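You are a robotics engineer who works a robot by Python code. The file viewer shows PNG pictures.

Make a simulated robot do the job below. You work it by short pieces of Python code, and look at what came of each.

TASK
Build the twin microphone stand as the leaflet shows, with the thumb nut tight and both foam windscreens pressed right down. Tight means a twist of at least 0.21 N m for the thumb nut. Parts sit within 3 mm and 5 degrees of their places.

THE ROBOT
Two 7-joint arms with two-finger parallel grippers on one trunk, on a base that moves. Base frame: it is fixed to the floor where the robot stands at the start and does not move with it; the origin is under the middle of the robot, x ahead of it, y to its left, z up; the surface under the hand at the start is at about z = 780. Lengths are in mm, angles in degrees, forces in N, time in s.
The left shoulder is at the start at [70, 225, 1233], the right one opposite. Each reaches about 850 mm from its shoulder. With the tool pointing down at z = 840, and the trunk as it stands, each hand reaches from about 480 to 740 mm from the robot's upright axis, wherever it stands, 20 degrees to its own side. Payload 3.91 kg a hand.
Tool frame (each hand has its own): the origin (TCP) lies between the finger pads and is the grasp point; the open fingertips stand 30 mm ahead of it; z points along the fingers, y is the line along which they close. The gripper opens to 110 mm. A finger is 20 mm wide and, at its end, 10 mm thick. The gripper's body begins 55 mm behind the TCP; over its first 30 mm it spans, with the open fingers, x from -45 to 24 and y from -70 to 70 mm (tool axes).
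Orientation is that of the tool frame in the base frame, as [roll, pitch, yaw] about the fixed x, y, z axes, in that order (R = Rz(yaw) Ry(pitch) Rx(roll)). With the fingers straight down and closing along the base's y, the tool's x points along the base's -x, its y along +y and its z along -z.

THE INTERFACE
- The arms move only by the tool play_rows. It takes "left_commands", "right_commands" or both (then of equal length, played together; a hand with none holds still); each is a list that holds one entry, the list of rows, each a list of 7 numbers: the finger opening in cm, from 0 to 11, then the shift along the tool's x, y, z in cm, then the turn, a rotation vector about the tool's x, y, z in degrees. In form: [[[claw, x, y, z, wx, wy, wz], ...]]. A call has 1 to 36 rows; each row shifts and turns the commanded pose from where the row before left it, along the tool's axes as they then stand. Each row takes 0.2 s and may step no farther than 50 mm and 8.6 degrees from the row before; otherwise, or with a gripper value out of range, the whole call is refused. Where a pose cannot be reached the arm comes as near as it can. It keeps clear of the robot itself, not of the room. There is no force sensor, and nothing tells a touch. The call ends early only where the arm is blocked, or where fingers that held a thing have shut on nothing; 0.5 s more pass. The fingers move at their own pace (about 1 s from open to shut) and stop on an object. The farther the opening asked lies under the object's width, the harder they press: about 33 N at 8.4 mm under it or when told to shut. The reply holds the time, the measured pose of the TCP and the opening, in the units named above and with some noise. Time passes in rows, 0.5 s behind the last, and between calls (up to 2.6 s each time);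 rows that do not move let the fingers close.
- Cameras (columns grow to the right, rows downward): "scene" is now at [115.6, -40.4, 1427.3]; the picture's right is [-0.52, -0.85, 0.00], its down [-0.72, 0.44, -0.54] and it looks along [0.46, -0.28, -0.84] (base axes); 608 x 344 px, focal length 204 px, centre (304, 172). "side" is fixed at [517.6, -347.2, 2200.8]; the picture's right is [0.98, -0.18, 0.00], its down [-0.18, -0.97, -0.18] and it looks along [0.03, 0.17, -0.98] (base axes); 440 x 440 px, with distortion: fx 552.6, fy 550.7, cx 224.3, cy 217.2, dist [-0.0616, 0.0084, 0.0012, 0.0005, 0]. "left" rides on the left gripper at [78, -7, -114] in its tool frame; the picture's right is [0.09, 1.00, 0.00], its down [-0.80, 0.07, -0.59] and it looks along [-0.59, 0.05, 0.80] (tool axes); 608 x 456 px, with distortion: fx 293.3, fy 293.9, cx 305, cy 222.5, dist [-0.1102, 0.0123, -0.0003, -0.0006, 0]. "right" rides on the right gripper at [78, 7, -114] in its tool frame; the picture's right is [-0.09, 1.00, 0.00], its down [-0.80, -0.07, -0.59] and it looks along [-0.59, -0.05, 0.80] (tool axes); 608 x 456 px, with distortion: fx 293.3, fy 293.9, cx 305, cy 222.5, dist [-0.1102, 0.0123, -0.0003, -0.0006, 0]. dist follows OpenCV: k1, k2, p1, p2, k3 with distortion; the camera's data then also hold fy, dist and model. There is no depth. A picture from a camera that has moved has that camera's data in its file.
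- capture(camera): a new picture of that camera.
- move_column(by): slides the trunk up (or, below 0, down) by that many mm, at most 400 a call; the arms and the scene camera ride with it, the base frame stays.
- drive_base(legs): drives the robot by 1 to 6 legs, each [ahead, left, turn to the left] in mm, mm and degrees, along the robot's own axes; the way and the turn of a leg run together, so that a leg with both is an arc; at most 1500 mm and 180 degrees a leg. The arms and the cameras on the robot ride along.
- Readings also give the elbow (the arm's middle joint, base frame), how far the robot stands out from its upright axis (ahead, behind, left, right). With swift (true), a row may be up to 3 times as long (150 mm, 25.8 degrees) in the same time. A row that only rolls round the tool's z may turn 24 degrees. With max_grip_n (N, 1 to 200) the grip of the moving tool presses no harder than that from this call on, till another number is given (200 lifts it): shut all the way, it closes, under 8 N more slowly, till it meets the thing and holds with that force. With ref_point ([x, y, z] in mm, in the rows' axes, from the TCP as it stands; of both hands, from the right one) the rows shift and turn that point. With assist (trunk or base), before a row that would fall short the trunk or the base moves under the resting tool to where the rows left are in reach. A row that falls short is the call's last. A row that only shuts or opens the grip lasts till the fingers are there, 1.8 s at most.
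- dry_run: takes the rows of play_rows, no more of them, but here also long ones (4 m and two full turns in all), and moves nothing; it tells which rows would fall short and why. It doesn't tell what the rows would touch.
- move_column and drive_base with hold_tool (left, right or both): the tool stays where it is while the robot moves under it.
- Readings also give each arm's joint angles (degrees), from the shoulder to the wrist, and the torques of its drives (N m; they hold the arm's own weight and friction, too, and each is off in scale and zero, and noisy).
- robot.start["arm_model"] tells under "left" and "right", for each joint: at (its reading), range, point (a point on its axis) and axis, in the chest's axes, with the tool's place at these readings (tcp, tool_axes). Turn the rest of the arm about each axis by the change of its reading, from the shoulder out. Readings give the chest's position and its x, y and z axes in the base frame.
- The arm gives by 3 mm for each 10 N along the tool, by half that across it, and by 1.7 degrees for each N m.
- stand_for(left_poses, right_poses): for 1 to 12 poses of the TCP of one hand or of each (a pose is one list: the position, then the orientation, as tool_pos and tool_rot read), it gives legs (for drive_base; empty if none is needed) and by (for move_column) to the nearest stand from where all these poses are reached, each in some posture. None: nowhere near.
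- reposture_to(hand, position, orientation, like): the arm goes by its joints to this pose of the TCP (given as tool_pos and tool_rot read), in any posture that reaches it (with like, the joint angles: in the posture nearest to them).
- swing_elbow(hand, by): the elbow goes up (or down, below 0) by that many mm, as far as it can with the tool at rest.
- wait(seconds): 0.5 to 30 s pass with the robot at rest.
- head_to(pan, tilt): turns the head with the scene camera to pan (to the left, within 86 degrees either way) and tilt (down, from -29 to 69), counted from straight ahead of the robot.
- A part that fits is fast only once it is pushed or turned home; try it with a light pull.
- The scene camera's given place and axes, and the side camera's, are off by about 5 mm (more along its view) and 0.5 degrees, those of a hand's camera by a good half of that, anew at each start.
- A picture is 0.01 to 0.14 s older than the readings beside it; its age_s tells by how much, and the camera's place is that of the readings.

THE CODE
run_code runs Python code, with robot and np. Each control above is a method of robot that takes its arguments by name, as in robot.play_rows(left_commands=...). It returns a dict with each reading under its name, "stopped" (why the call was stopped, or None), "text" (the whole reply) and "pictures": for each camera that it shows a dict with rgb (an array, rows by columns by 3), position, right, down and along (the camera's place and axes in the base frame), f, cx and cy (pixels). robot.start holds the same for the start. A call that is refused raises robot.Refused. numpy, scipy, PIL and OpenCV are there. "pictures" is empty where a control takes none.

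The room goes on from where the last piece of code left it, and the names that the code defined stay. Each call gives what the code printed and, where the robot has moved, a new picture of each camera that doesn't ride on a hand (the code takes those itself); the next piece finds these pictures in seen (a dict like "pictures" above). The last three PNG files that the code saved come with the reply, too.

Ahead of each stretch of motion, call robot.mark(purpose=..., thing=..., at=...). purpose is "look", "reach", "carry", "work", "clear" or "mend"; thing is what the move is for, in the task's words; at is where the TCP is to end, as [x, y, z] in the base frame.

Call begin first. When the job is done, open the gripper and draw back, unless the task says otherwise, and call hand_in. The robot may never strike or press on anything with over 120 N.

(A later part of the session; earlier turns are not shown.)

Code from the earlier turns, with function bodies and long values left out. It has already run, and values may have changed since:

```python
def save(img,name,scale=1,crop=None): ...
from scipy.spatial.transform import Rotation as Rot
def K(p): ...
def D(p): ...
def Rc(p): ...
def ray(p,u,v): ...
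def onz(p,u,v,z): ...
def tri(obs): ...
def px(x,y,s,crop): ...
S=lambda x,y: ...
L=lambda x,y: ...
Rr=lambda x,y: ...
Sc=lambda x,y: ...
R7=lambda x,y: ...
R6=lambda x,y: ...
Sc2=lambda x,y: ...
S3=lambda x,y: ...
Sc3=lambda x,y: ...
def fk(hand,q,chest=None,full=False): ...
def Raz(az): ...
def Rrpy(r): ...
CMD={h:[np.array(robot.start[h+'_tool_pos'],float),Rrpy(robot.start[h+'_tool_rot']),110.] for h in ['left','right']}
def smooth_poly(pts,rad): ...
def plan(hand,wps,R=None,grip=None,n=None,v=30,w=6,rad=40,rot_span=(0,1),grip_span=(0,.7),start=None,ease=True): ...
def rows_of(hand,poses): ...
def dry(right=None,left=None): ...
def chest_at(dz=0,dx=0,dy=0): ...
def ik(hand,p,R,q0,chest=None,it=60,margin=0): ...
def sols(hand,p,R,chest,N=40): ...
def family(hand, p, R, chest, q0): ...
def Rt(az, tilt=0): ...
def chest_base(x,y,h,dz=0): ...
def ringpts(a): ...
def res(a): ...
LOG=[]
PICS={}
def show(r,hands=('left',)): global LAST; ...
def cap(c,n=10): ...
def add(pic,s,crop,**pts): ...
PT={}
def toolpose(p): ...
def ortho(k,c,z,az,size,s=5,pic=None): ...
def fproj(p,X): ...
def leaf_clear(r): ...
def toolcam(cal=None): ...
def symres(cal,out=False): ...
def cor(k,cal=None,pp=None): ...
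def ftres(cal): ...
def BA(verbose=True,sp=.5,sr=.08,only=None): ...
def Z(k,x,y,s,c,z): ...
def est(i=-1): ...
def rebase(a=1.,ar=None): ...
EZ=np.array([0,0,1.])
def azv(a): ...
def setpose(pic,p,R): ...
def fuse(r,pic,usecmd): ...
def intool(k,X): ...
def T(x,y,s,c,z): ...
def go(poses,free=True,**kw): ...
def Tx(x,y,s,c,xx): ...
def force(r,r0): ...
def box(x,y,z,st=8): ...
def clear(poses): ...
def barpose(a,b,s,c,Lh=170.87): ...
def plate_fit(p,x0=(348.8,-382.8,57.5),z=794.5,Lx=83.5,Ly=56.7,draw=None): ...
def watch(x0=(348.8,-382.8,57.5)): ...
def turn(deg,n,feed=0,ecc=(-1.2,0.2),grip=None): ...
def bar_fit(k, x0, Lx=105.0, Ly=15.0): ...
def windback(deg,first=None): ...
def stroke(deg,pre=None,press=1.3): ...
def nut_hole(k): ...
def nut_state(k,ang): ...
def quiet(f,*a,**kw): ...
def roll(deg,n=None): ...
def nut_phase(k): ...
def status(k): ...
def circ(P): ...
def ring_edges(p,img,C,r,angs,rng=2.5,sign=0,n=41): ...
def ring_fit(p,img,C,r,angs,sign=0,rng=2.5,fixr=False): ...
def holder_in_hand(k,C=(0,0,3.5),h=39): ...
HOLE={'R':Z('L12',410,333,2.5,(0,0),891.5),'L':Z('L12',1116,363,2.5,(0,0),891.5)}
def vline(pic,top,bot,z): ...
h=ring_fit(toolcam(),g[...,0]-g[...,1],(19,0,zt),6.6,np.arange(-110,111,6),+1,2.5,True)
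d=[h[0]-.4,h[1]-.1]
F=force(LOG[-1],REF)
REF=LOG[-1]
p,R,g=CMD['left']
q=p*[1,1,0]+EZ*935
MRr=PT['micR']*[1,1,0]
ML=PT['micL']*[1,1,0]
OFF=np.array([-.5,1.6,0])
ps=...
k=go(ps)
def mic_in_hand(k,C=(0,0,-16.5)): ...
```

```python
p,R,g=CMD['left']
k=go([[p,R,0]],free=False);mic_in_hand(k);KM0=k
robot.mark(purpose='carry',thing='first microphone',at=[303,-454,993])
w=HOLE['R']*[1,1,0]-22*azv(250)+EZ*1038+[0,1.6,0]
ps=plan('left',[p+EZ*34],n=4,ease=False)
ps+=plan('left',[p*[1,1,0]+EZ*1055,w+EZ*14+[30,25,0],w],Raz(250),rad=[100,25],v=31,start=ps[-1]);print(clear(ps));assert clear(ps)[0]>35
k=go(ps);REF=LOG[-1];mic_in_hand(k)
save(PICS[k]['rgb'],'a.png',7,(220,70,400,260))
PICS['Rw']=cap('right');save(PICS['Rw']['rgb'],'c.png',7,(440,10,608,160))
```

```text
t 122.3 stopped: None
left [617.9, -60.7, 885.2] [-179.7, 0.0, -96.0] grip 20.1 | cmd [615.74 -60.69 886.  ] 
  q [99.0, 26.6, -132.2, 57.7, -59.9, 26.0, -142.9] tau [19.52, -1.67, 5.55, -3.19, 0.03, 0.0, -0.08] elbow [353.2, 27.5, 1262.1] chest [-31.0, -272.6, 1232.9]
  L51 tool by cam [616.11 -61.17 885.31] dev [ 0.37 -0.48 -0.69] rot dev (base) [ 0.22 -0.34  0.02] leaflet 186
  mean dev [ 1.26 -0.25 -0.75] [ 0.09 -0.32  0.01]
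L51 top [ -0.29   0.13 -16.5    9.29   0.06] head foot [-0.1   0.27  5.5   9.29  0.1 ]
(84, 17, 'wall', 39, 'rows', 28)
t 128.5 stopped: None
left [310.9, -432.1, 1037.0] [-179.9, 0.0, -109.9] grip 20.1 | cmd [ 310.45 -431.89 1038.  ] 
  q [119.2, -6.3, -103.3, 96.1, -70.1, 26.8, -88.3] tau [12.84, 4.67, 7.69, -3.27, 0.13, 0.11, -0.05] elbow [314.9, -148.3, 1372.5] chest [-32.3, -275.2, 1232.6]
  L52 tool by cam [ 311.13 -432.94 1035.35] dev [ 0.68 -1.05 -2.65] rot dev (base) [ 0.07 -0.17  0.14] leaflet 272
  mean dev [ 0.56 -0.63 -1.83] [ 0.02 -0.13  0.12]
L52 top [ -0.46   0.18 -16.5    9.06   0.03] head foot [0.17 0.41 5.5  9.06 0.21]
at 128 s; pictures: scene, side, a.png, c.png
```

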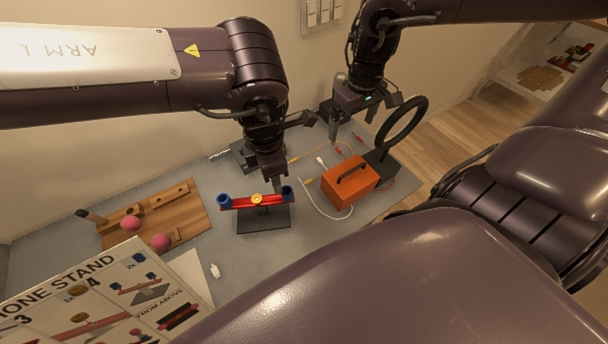

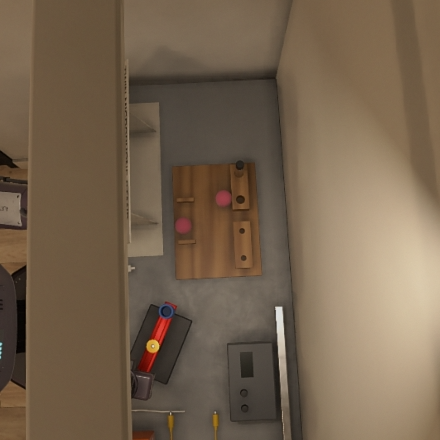

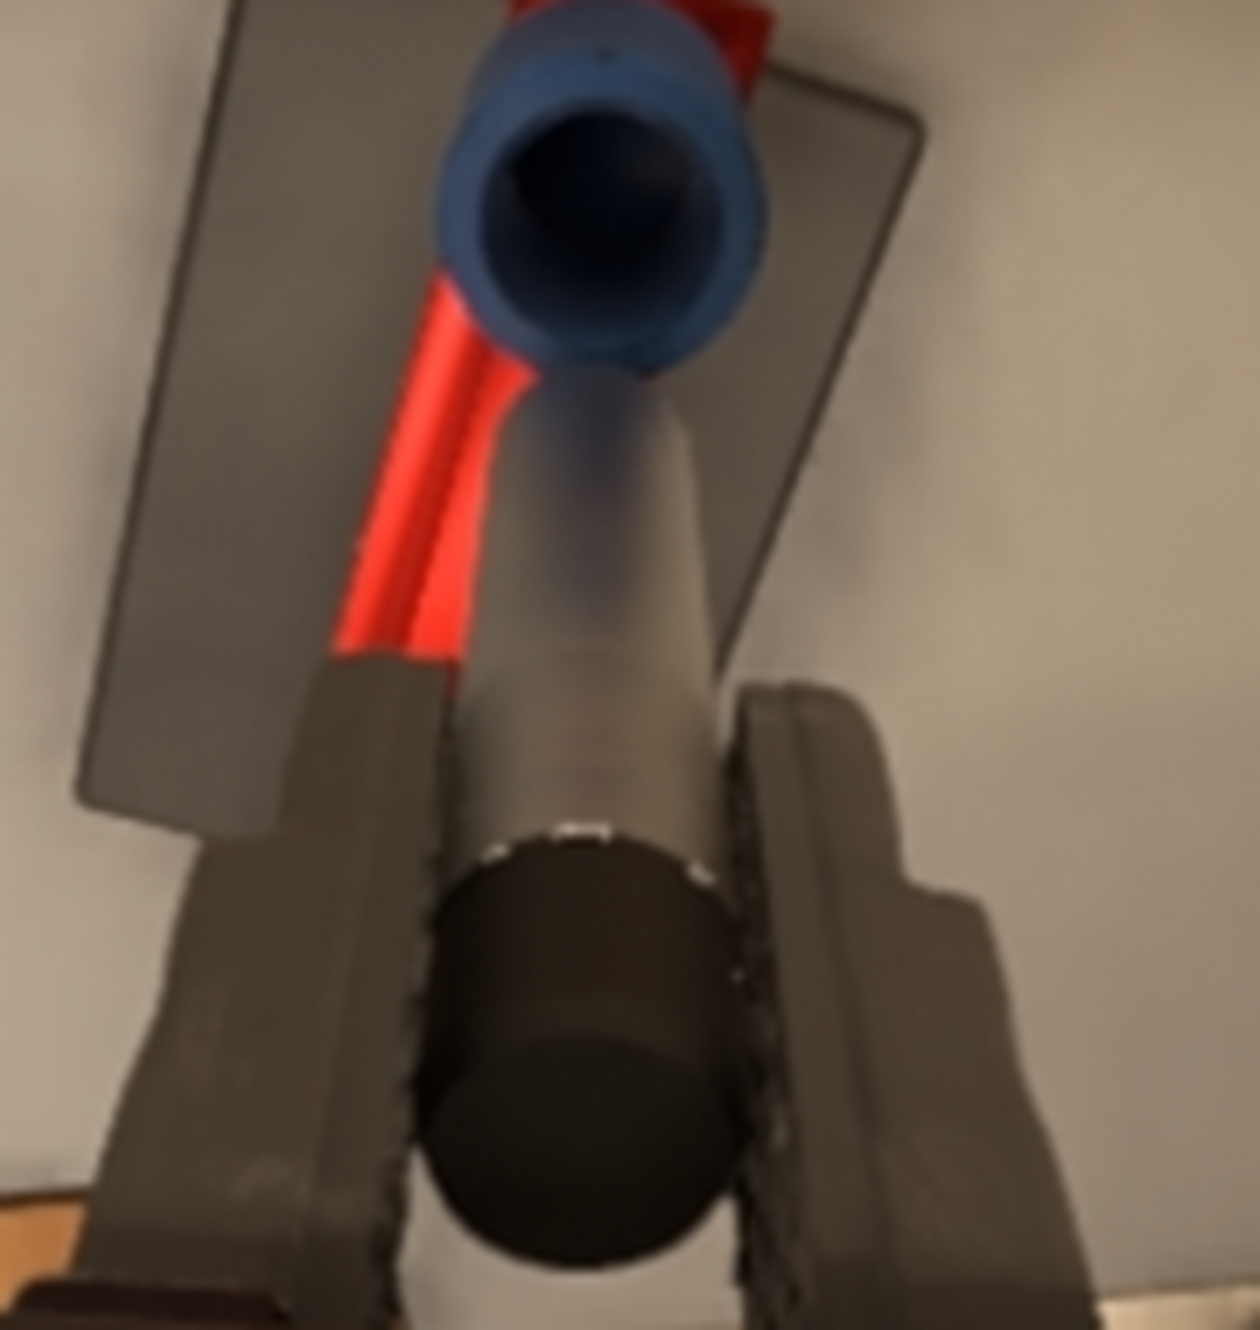

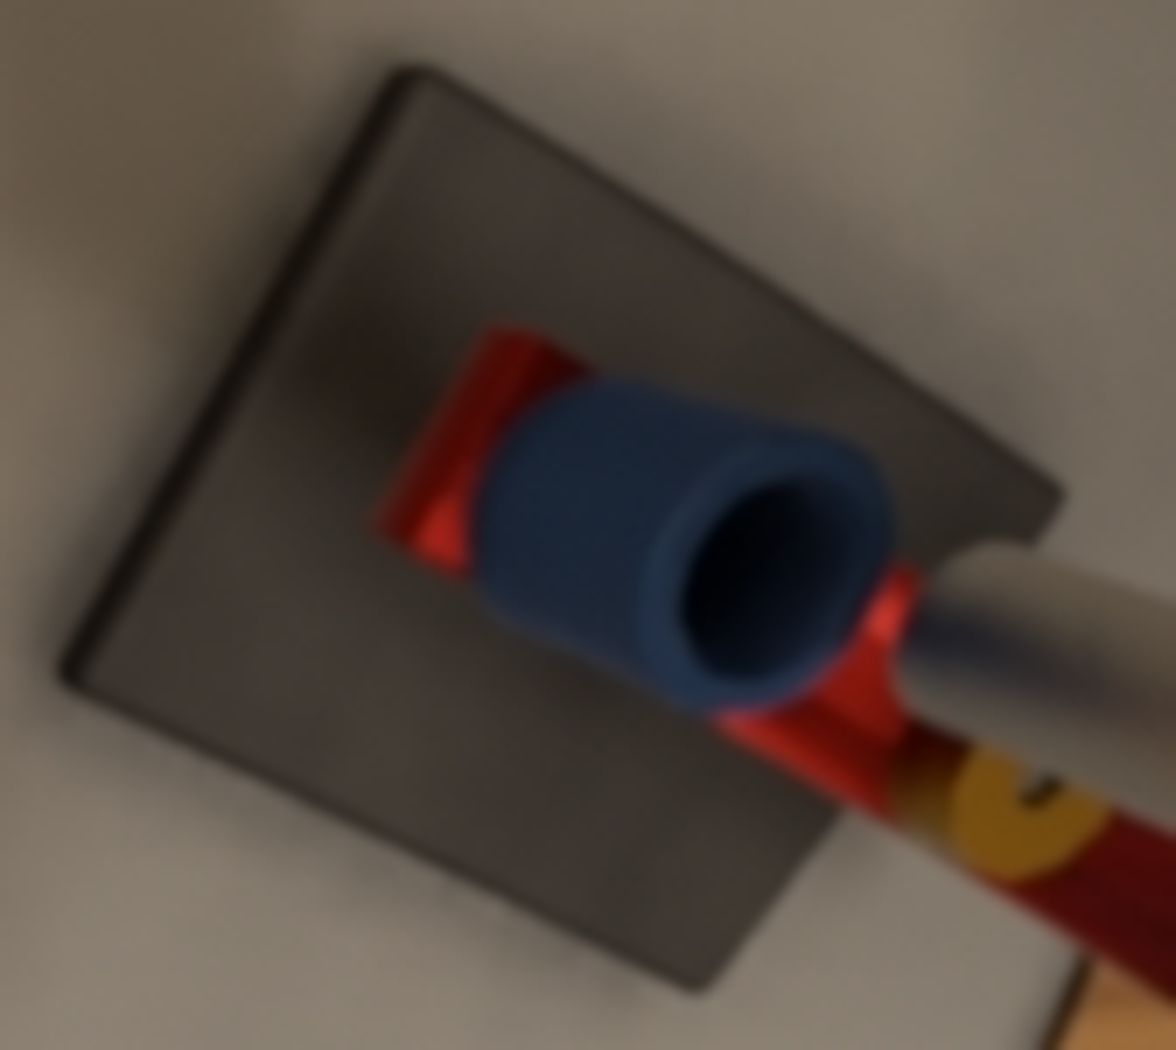

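```python
g=PICS[k]['f32'];zt=intool(k,HOLE['R']*[1,1,0]+EZ*932.1);print(zt)
h=ring_fit(toolcam(),g[...,2],zt,12.5,np.arange(0,360,6),+1,3);print('holder',h)
c=(220,70);fp=[(497,430),(512,400),(541,374),(595,360),(650,378),(680,412),(692,445)]
for z in [90,92,94,96]: print(z,circ([T(x,y,7,c,z) for x,y in fp]))
print('sides',T(466,650,7,c,45),T(718,700,7,c,42))
cr=(440,10)
print('right cam holder',circ([Z('Rw',x,y,7,cr,932.1) for x,y in [(682,615),(720,515),(800,472),(863,535),(830,625),(740,680)]]))
for z in [940,942,944,946]: 
    a_=circ([Z('Rw',x,y,7,cr,z) for x,y in [(1010,541),(960,553),(915,595),(896,650),(905,690),(925,712)]]);b_=circ([Z(k,x,y,7,c,z) for x,y in fp]);print(z,a_,b_)
print('left cam holder',Z(k,602,222,7,c,932.1))
```

```text
[ 23.31   0.12 104.67]
holder [ 23.18  -0.73 104.67  12.22   0.17]
90 (array([4.05, 0.13]), np.float64(10.056267825429023))
92 (array([3.34, 0.18]), np.float64(10.155852846740027))
94 (array([2.62, 0.24]), np.float64(10.255437868051043))
96 (array([1.91, 0.29]), np.float64(10.355022889362038))
sides [  2.9  -10.13  45.  ] [ 1.67 10.92 42.  ]
right cam holder (array([ 304.66, -453.43]), np.float64(12.13516875624819))
940 (array([ 311.97, -430.36]), np.float64(10.486908684639657)) (array([ 310.13, -433.72]), np.float64(10.392806560064372))
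942 (array([ 311.16, -432.2 ]), np.float64(10.397362152846943)) (array([ 309.93, -434.41]), np.float64(10.293210748912168))
944 (array([ 310.35, -434.04]), np.float64(10.307815621009114)) (array([ 309.73, -435.1 ]), np.float64(10.193614937778891))
946 (array([ 309.55, -435.89]), np.float64(10.218269089171981)) (array([ 309.54, -435.79]), np.float64(10.094019126636269))
left cam holder [ 303.49 -455.    932.1 ]
at 128 s; pictures: none, as the robot has not moved
```

```python
p,R,g=CMD['left'];R2=R@Rot.from_rotvec([0,np.radians(-1.6),0]).as_matrix()
foot=np.array([2.7,.2,94]);tgt=p+R@[h[0]+.1,h[1],zt[2]];q=tgt-R2@foot;print(q)
k=go(plan('left',[q+EZ*8,q+EZ*2.5],R2,n=5,rad=6,rot_span=(0,.8)));REF=LOG[-1]
save(PICS[k]['rgb'],'a.png',12,(260,85,350,175))
PICS['Rw']=cap('right');save(PICS['Rw']['rgb'],'c.png',7,(440,10,608,160))
```

```text
[ 303.39 -454.01 1027.37]
t 129.9 stopped: None
left [302.5, -454.6, 1030.1] [-179.7, 1.7, -110.3] grip 20.1 | cmd [ 303.39 -454.01 1029.87] 
  q [119.0, -12.3, -104.0, 91.1, -70.7, 27.5, -88.2] tau [13.03, 4.93, 7.56, -3.55, -0.02, 0.04, -0.03] elbow [307.5, -174.9, 1367.4] chest [-32.3, -275.3, 1232.6]
  L53 tool by cam [ 302.91 -454.6  1029.16] dev [-0.49 -0.59 -0.72] rot dev (base) [ 0.16 -0.33 -0.14] leaflet 295
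  mean dev [-0.69 -0.59 -0.25] [ 0.07 -0.32 -0.23]
at 130 s; pictures: scene, side, a.png, c.png
```

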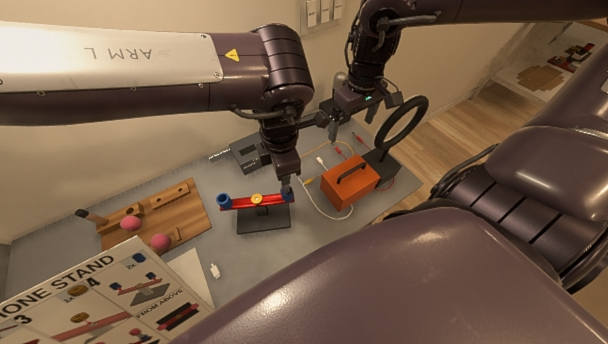

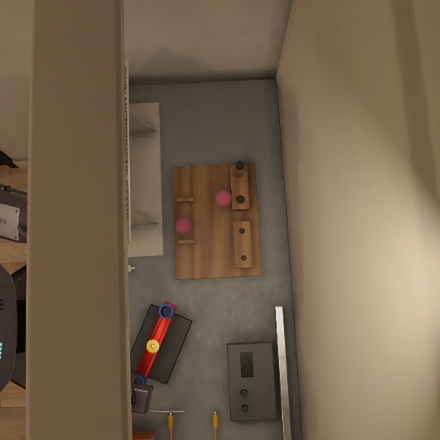

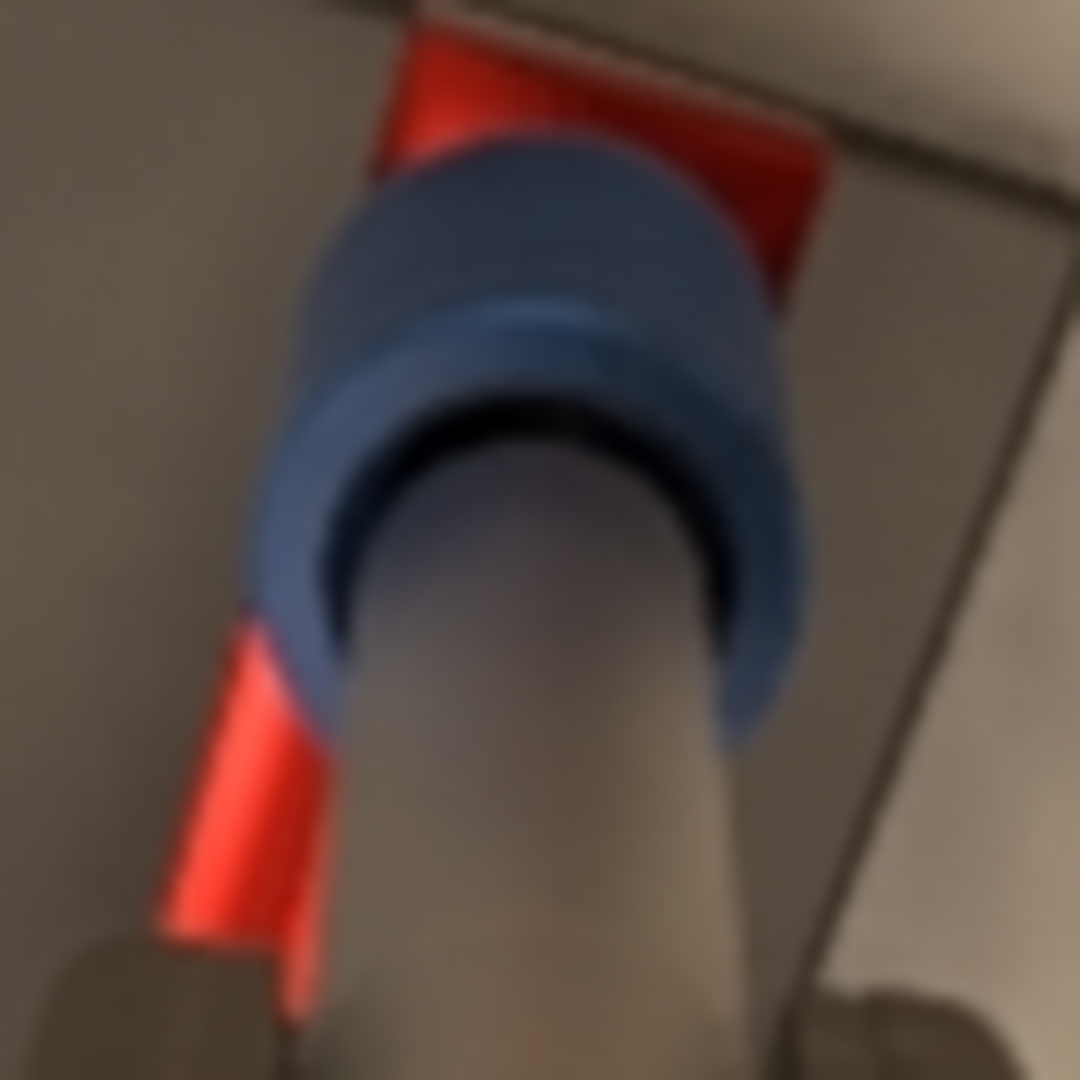

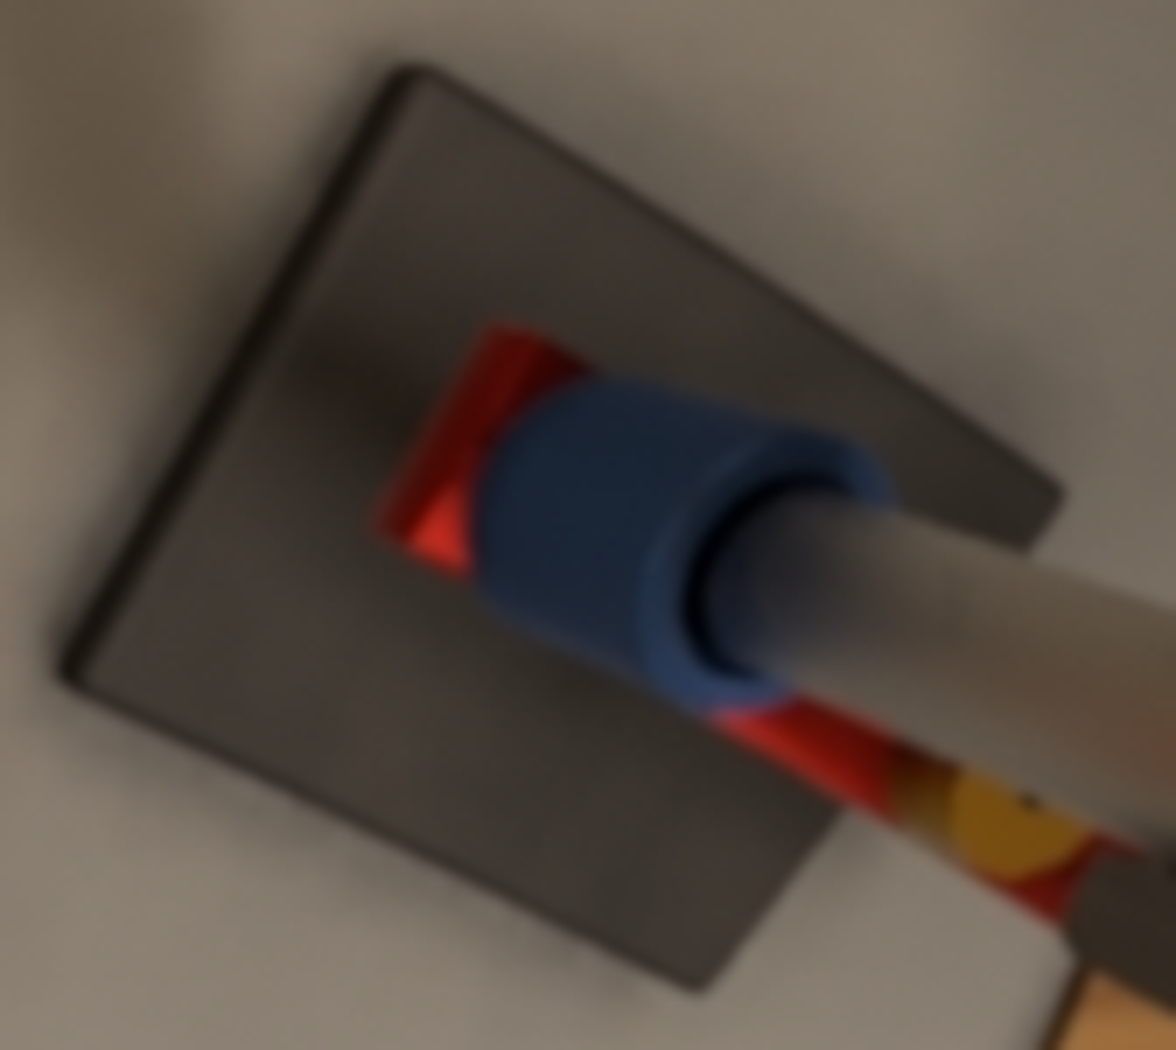

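```python
p,R,g=CMD['left']
k=go(plan('left',[p-EZ*12],n=3),free=False);F=force(LOG[-1],REF);print(F)
if F[1]>-5 and (PICS[k]['meas'][0]-CMD['left'][0])[2]<1.2:
    robot.mark(purpose='work',thing='first microphone',at=[303,-454,993])
    k=go(plan('left',[p-EZ*36],n=5),free=False);print(force(LOG[-1],REF))
mic_in_hand(k)
save(PICS[k]['rgb'],'a.png',7,(220,70,400,260))
```

```text
t 130.9 stopped: None
left [303.1, -456.2, 1017.7] [-179.7, 1.7, -110.3] grip 20.1 | cmd [ 303.39 -454.01 1017.87] 
  q [117.8, -12.6, -104.9, 91.2, -69.8, 26.2, -87.8] tau [12.72, 4.28, 7.31, -3.42, -0.05, 0.15, -0.08] elbow [307.7, -175.0, 1360.8] chest [-32.4, -275.3, 1232.6]
  L54 tool by cam [ 303.   -454.68 1016.64] dev [-0.39 -0.66 -1.23] rot dev (base) [ 0.24 -0.28 -0.21] leaflet 296
  mean dev [-0.34 -1.42 -0.7 ] [ 0.11 -0.3  -0.26]
(array([-0.36, -0.27, -1.39]), np.float64(-1.449277407650892))
t 132.4 stopped: None
left [302.2, -455.1, 993.4] [-179.9, 1.9, -110.3] grip 20.1 | cmd [ 303.39 -454.01  993.87] 
  q [115.3, -13.6, -107.0, 90.7, -68.2, 23.9, -87.4] tau [12.45, 4.08, 6.81, -2.54, -0.03, 0.3, -0.06] elbow [314.8, -180.3, 1351.4] chest [-33.1, -274.2, 1232.8]
  L55 tool by cam [ 302.18 -455.13  994.48] dev [-1.22 -1.11  0.61] rot dev (base) [ 0.19 -0.28 -0.11] leaflet 296
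  mean dev [-1.2  -1.1   0.07] [ 0.22 -0.24 -0.21]
(array([-1.25,  1.25, -2.06]), np.float64(-3.334671966807961))
L55 top [ -0.37   0.16 -16.5    9.14   0.03] head foot [0.07 0.46 5.5  9.14 0.18]
at 132 s; pictures: scene, side, a.png
```

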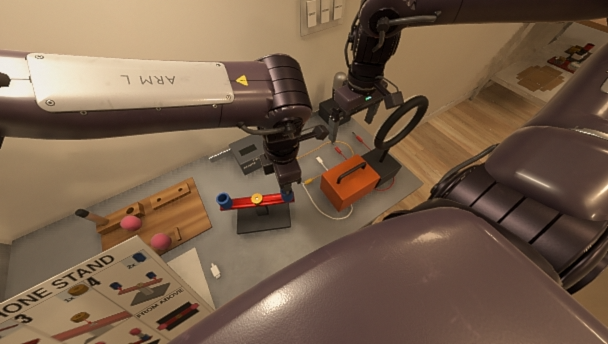

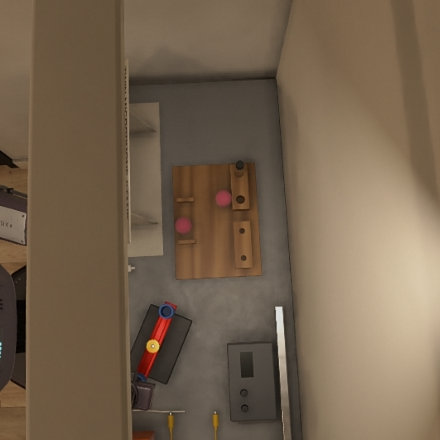

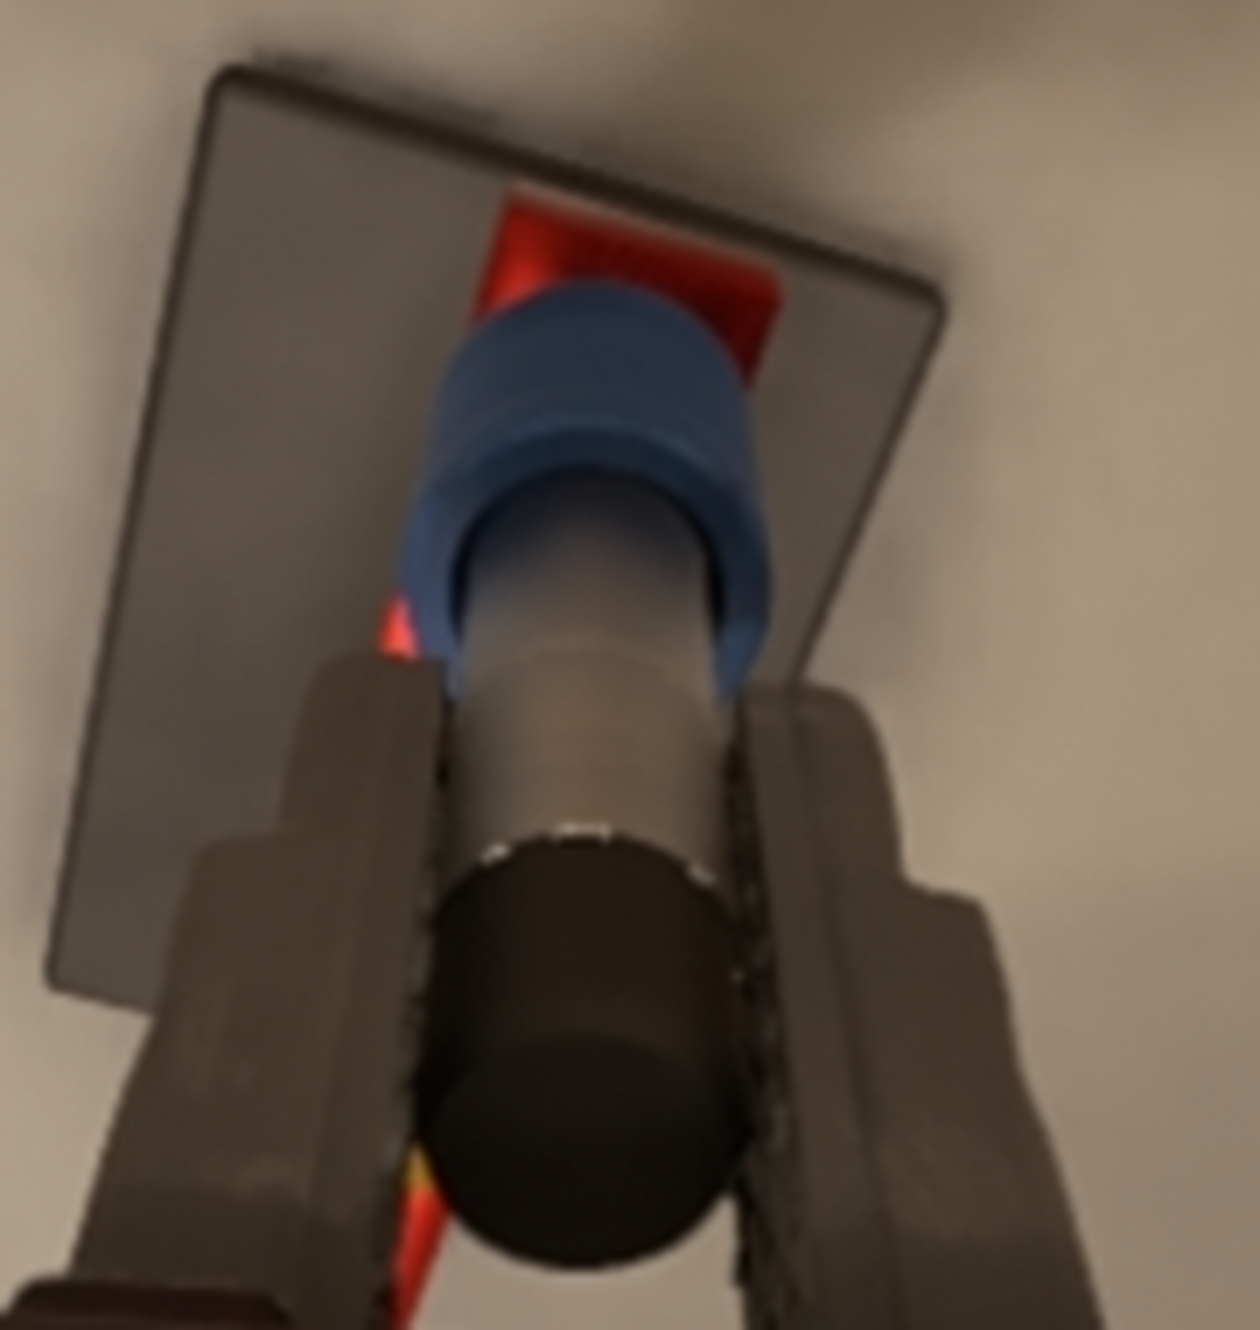

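```python
p,R,g=CMD['left']
k=go(plan('left',[p-EZ*5],n=2),free=False);print(force(LOG[-1],REF));mic_in_hand(k)
save(PICS[k]['rgb'],'a.png',7,(220,70,400,260))
```

```text
t 133.1 stopped: None
left [302.5, -455.2, 993.2] [-180.0, 1.6, -110.1] grip 20.1 | cmd [ 303.39 -454.01  988.87] 
  q [115.2, -13.7, -107.2, 90.2, -68.2, 24.2, -87.7] tau [8.81, 1.52, 3.93, -1.51, 0.38, -0.11, -0.07] elbow [314.6, -182.6, 1352.1] chest [-33.6, -274.0, 1233.9]
  L56 tool by cam [ 303.59 -455.36  993.95] dev [ 0.2  -1.34  5.07] rot dev (base) [ 0.26 -0.2  -0.02] leaflet 296
  mean dev [-0.35 -1.26  4.7 ] [ 0.13 -0.1  -0.06]
(array([ -0.48,  -1.55, -16.14]), np.float64(-15.653768296226207))
L56 top [ -0.39   0.17 -16.5    9.12   0.03] head foot [0.08 0.46 5.5  9.12 0.17]
at 133 s; pictures: scene, side, a.png
```

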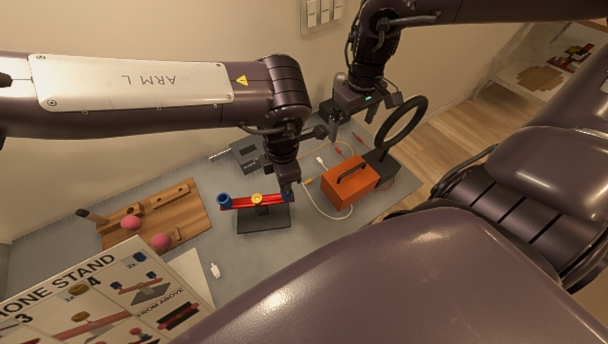

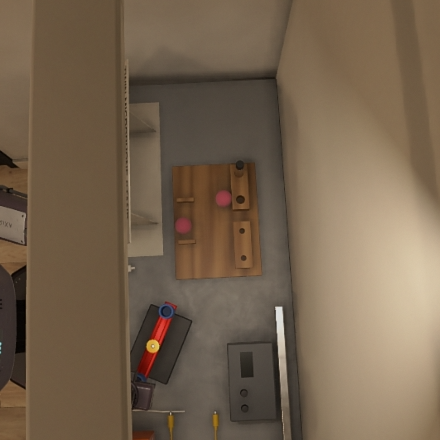

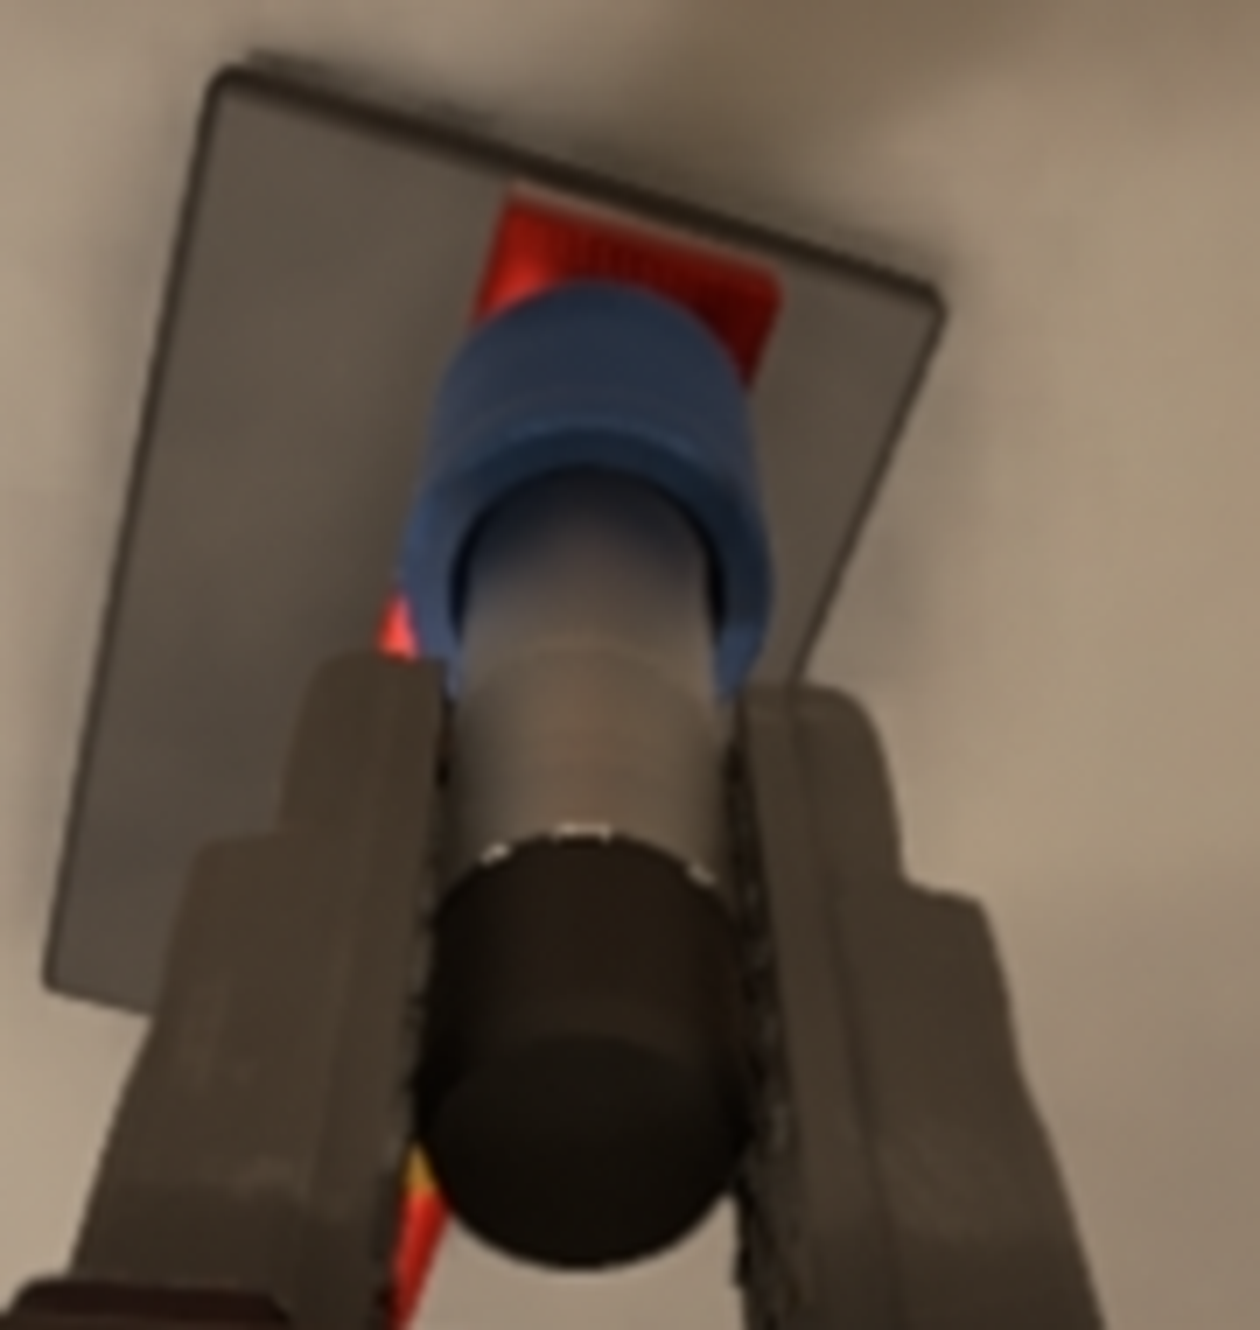

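```python
def hit_cyl(pic,uv,C,r):
    o,d=ray(pic,*uv);a=d[:2]@d[:2];oc=(o-C)[:2];b=oc@d[:2];t=(-b+np.sqrt(b*b-a*(oc@oc-r*r)))/a;return o+t*d
for r_ in [10.5,11]:
    print(844.2-hit_cyl(cor('L2'),px(338,140,5.5,(50,0)),np.array([596.91,-210.84,0]),r_)[2], hit_cyl(toolcam(),px(775,759,4,(110,0)),np.array([0.,0,0]),r_)[2]-3.4)
save(np.clip(PICS['L2']['f32']*2.2,0,255).astype(np.uint8),'a.png',10,(55,0,145,75))
save(np.clip(PICS['L52']['f32']*3,0,255).astype(np.uint8),'b.png',14,(275,65,340,130))
```

```text
33.54089377209152 35.20258790253174
34.40568696013281 36.07024784457075
at 133 s; pictures: a.png, b.png
```

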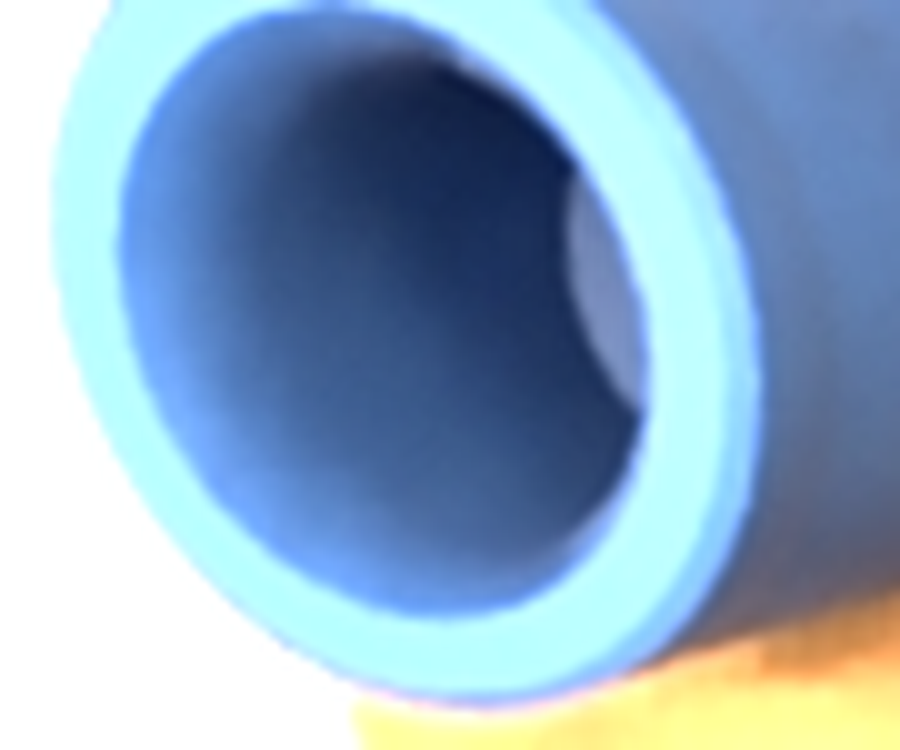

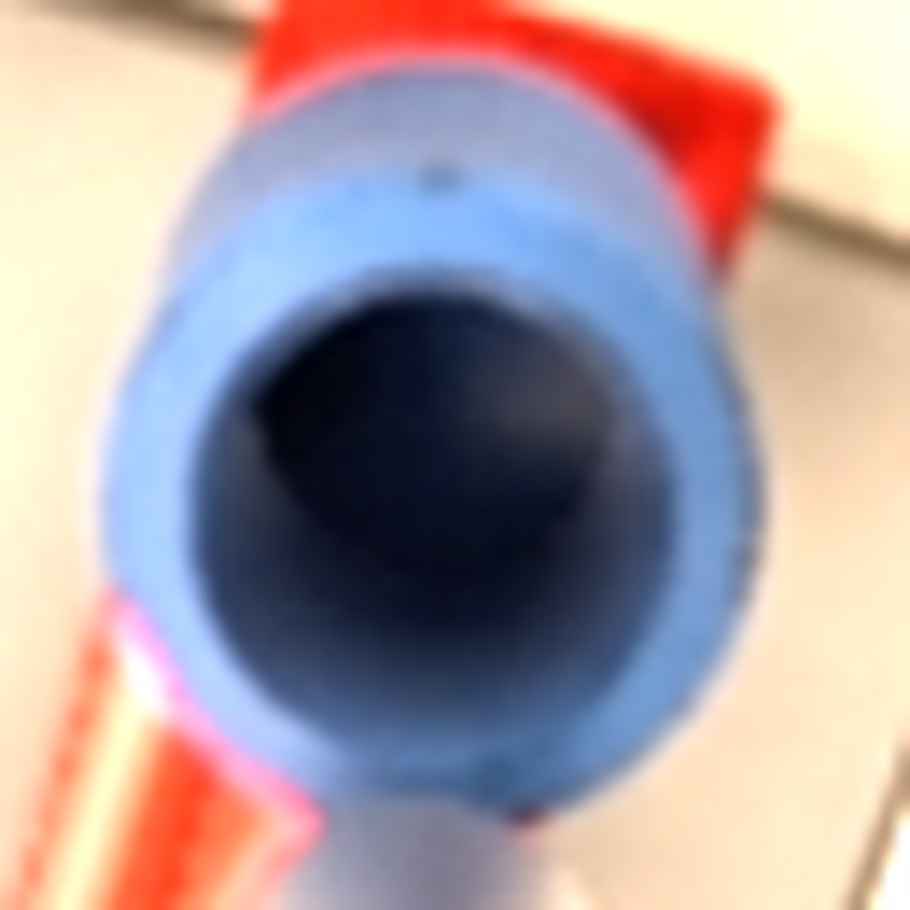

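```python
robot.mark(purpose='clear',thing='first microphone',at=[303,-454,994])
p,R,g=CMD['left'];q=p*[1,1,0]+EZ*993.5
k=go([[q,R,0],[q,R,50]]);KM1=k;mic_in_hand(k)
save(PICS[k]['rgb'],'b.png',7,(220,70,400,260))
OFF=np.array([-1,1.6,0])
robot.mark(purpose='reach',thing='second microphone',at=[625,7,885])
ps=plan('left',[q+EZ*40],n=3,ease=False)
ps+=plan('left',[q*[1,1,0]+EZ*1075,ML+OFF+EZ*985+[-25,-60,0],ML+OFF+EZ*960,ML+OFF+EZ*886],Raz(270),grip=50,rad=[35,50,30],rot_span=(.1,.85),v=31,start=ps[-1]);print(clear(ps));assert clear(ps)[0]>35
k=go(ps);mic_in_hand(k)
save(PICS[k]['rgb'],'a.png',4,(110,0,510,270))
```

```text
t 134.2 stopped: None
left [302.1, -455.3, 993.3] [180.0, 1.8, -110.1] grip 50.1 | cmd [ 303.39 -454.01  993.5 ] 
  q [115.1, -13.6, -107.2, 90.5, -68.2, 24.0, -87.5] tau [13.33, 4.28, 6.96, -3.19, 0.04, 0.18, -0.08] elbow [311.4, -181.3, 1347.8] chest [-32.4, -275.1, 1232.8]
  L57 tool by cam [ 302.96 -455.23  992.27] dev [-0.43 -1.21 -1.23] rot dev (base) [ 0.39 -0.06 -0.06] leaflet 296
  mean dev [-0.86 -1.25 -0.72] [ 0.29 -0.06 -0.08]
L57 top [ -4.46   0.08 -16.5    9.41   0.03] head foot [-3.81  0.31  5.5   9.41  0.22]
(61, 14, 'wall', 37, 'rows', 30)
t 140.7 stopped: None
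left [624.8, 6.6, 885.2] [179.7, 0.2, -90.1] grip 50.1 | cmd [623.95   8.32 886.  ] 
  q [96.8, 30.4, -132.0, 50.0, -62.3, 28.4, -147.9] tau [19.82, -0.8, 5.29, -3.47, 0.05, 0.03, -0.02] elbow [343.2, 42.2, 1250.6] chest [-31.5, -272.4, 1233.4]
  L58 tool by cam [625.19   5.57 885.26] dev [ 1.25 -2.75 -0.74] rot dev (base) [ 0.24  0.27 -0.02] leaflet 178
  mean dev [ 1.05 -2.24 -0.77] [ 0.22  0.29 -0.06]
L58 top [ -1.51  -0.19 -16.5    9.12   0.02] head foot [-0.92 -0.43  5.5   9.12  0.21]
at 141 s; pictures: scene, side, b.png, a.png
```

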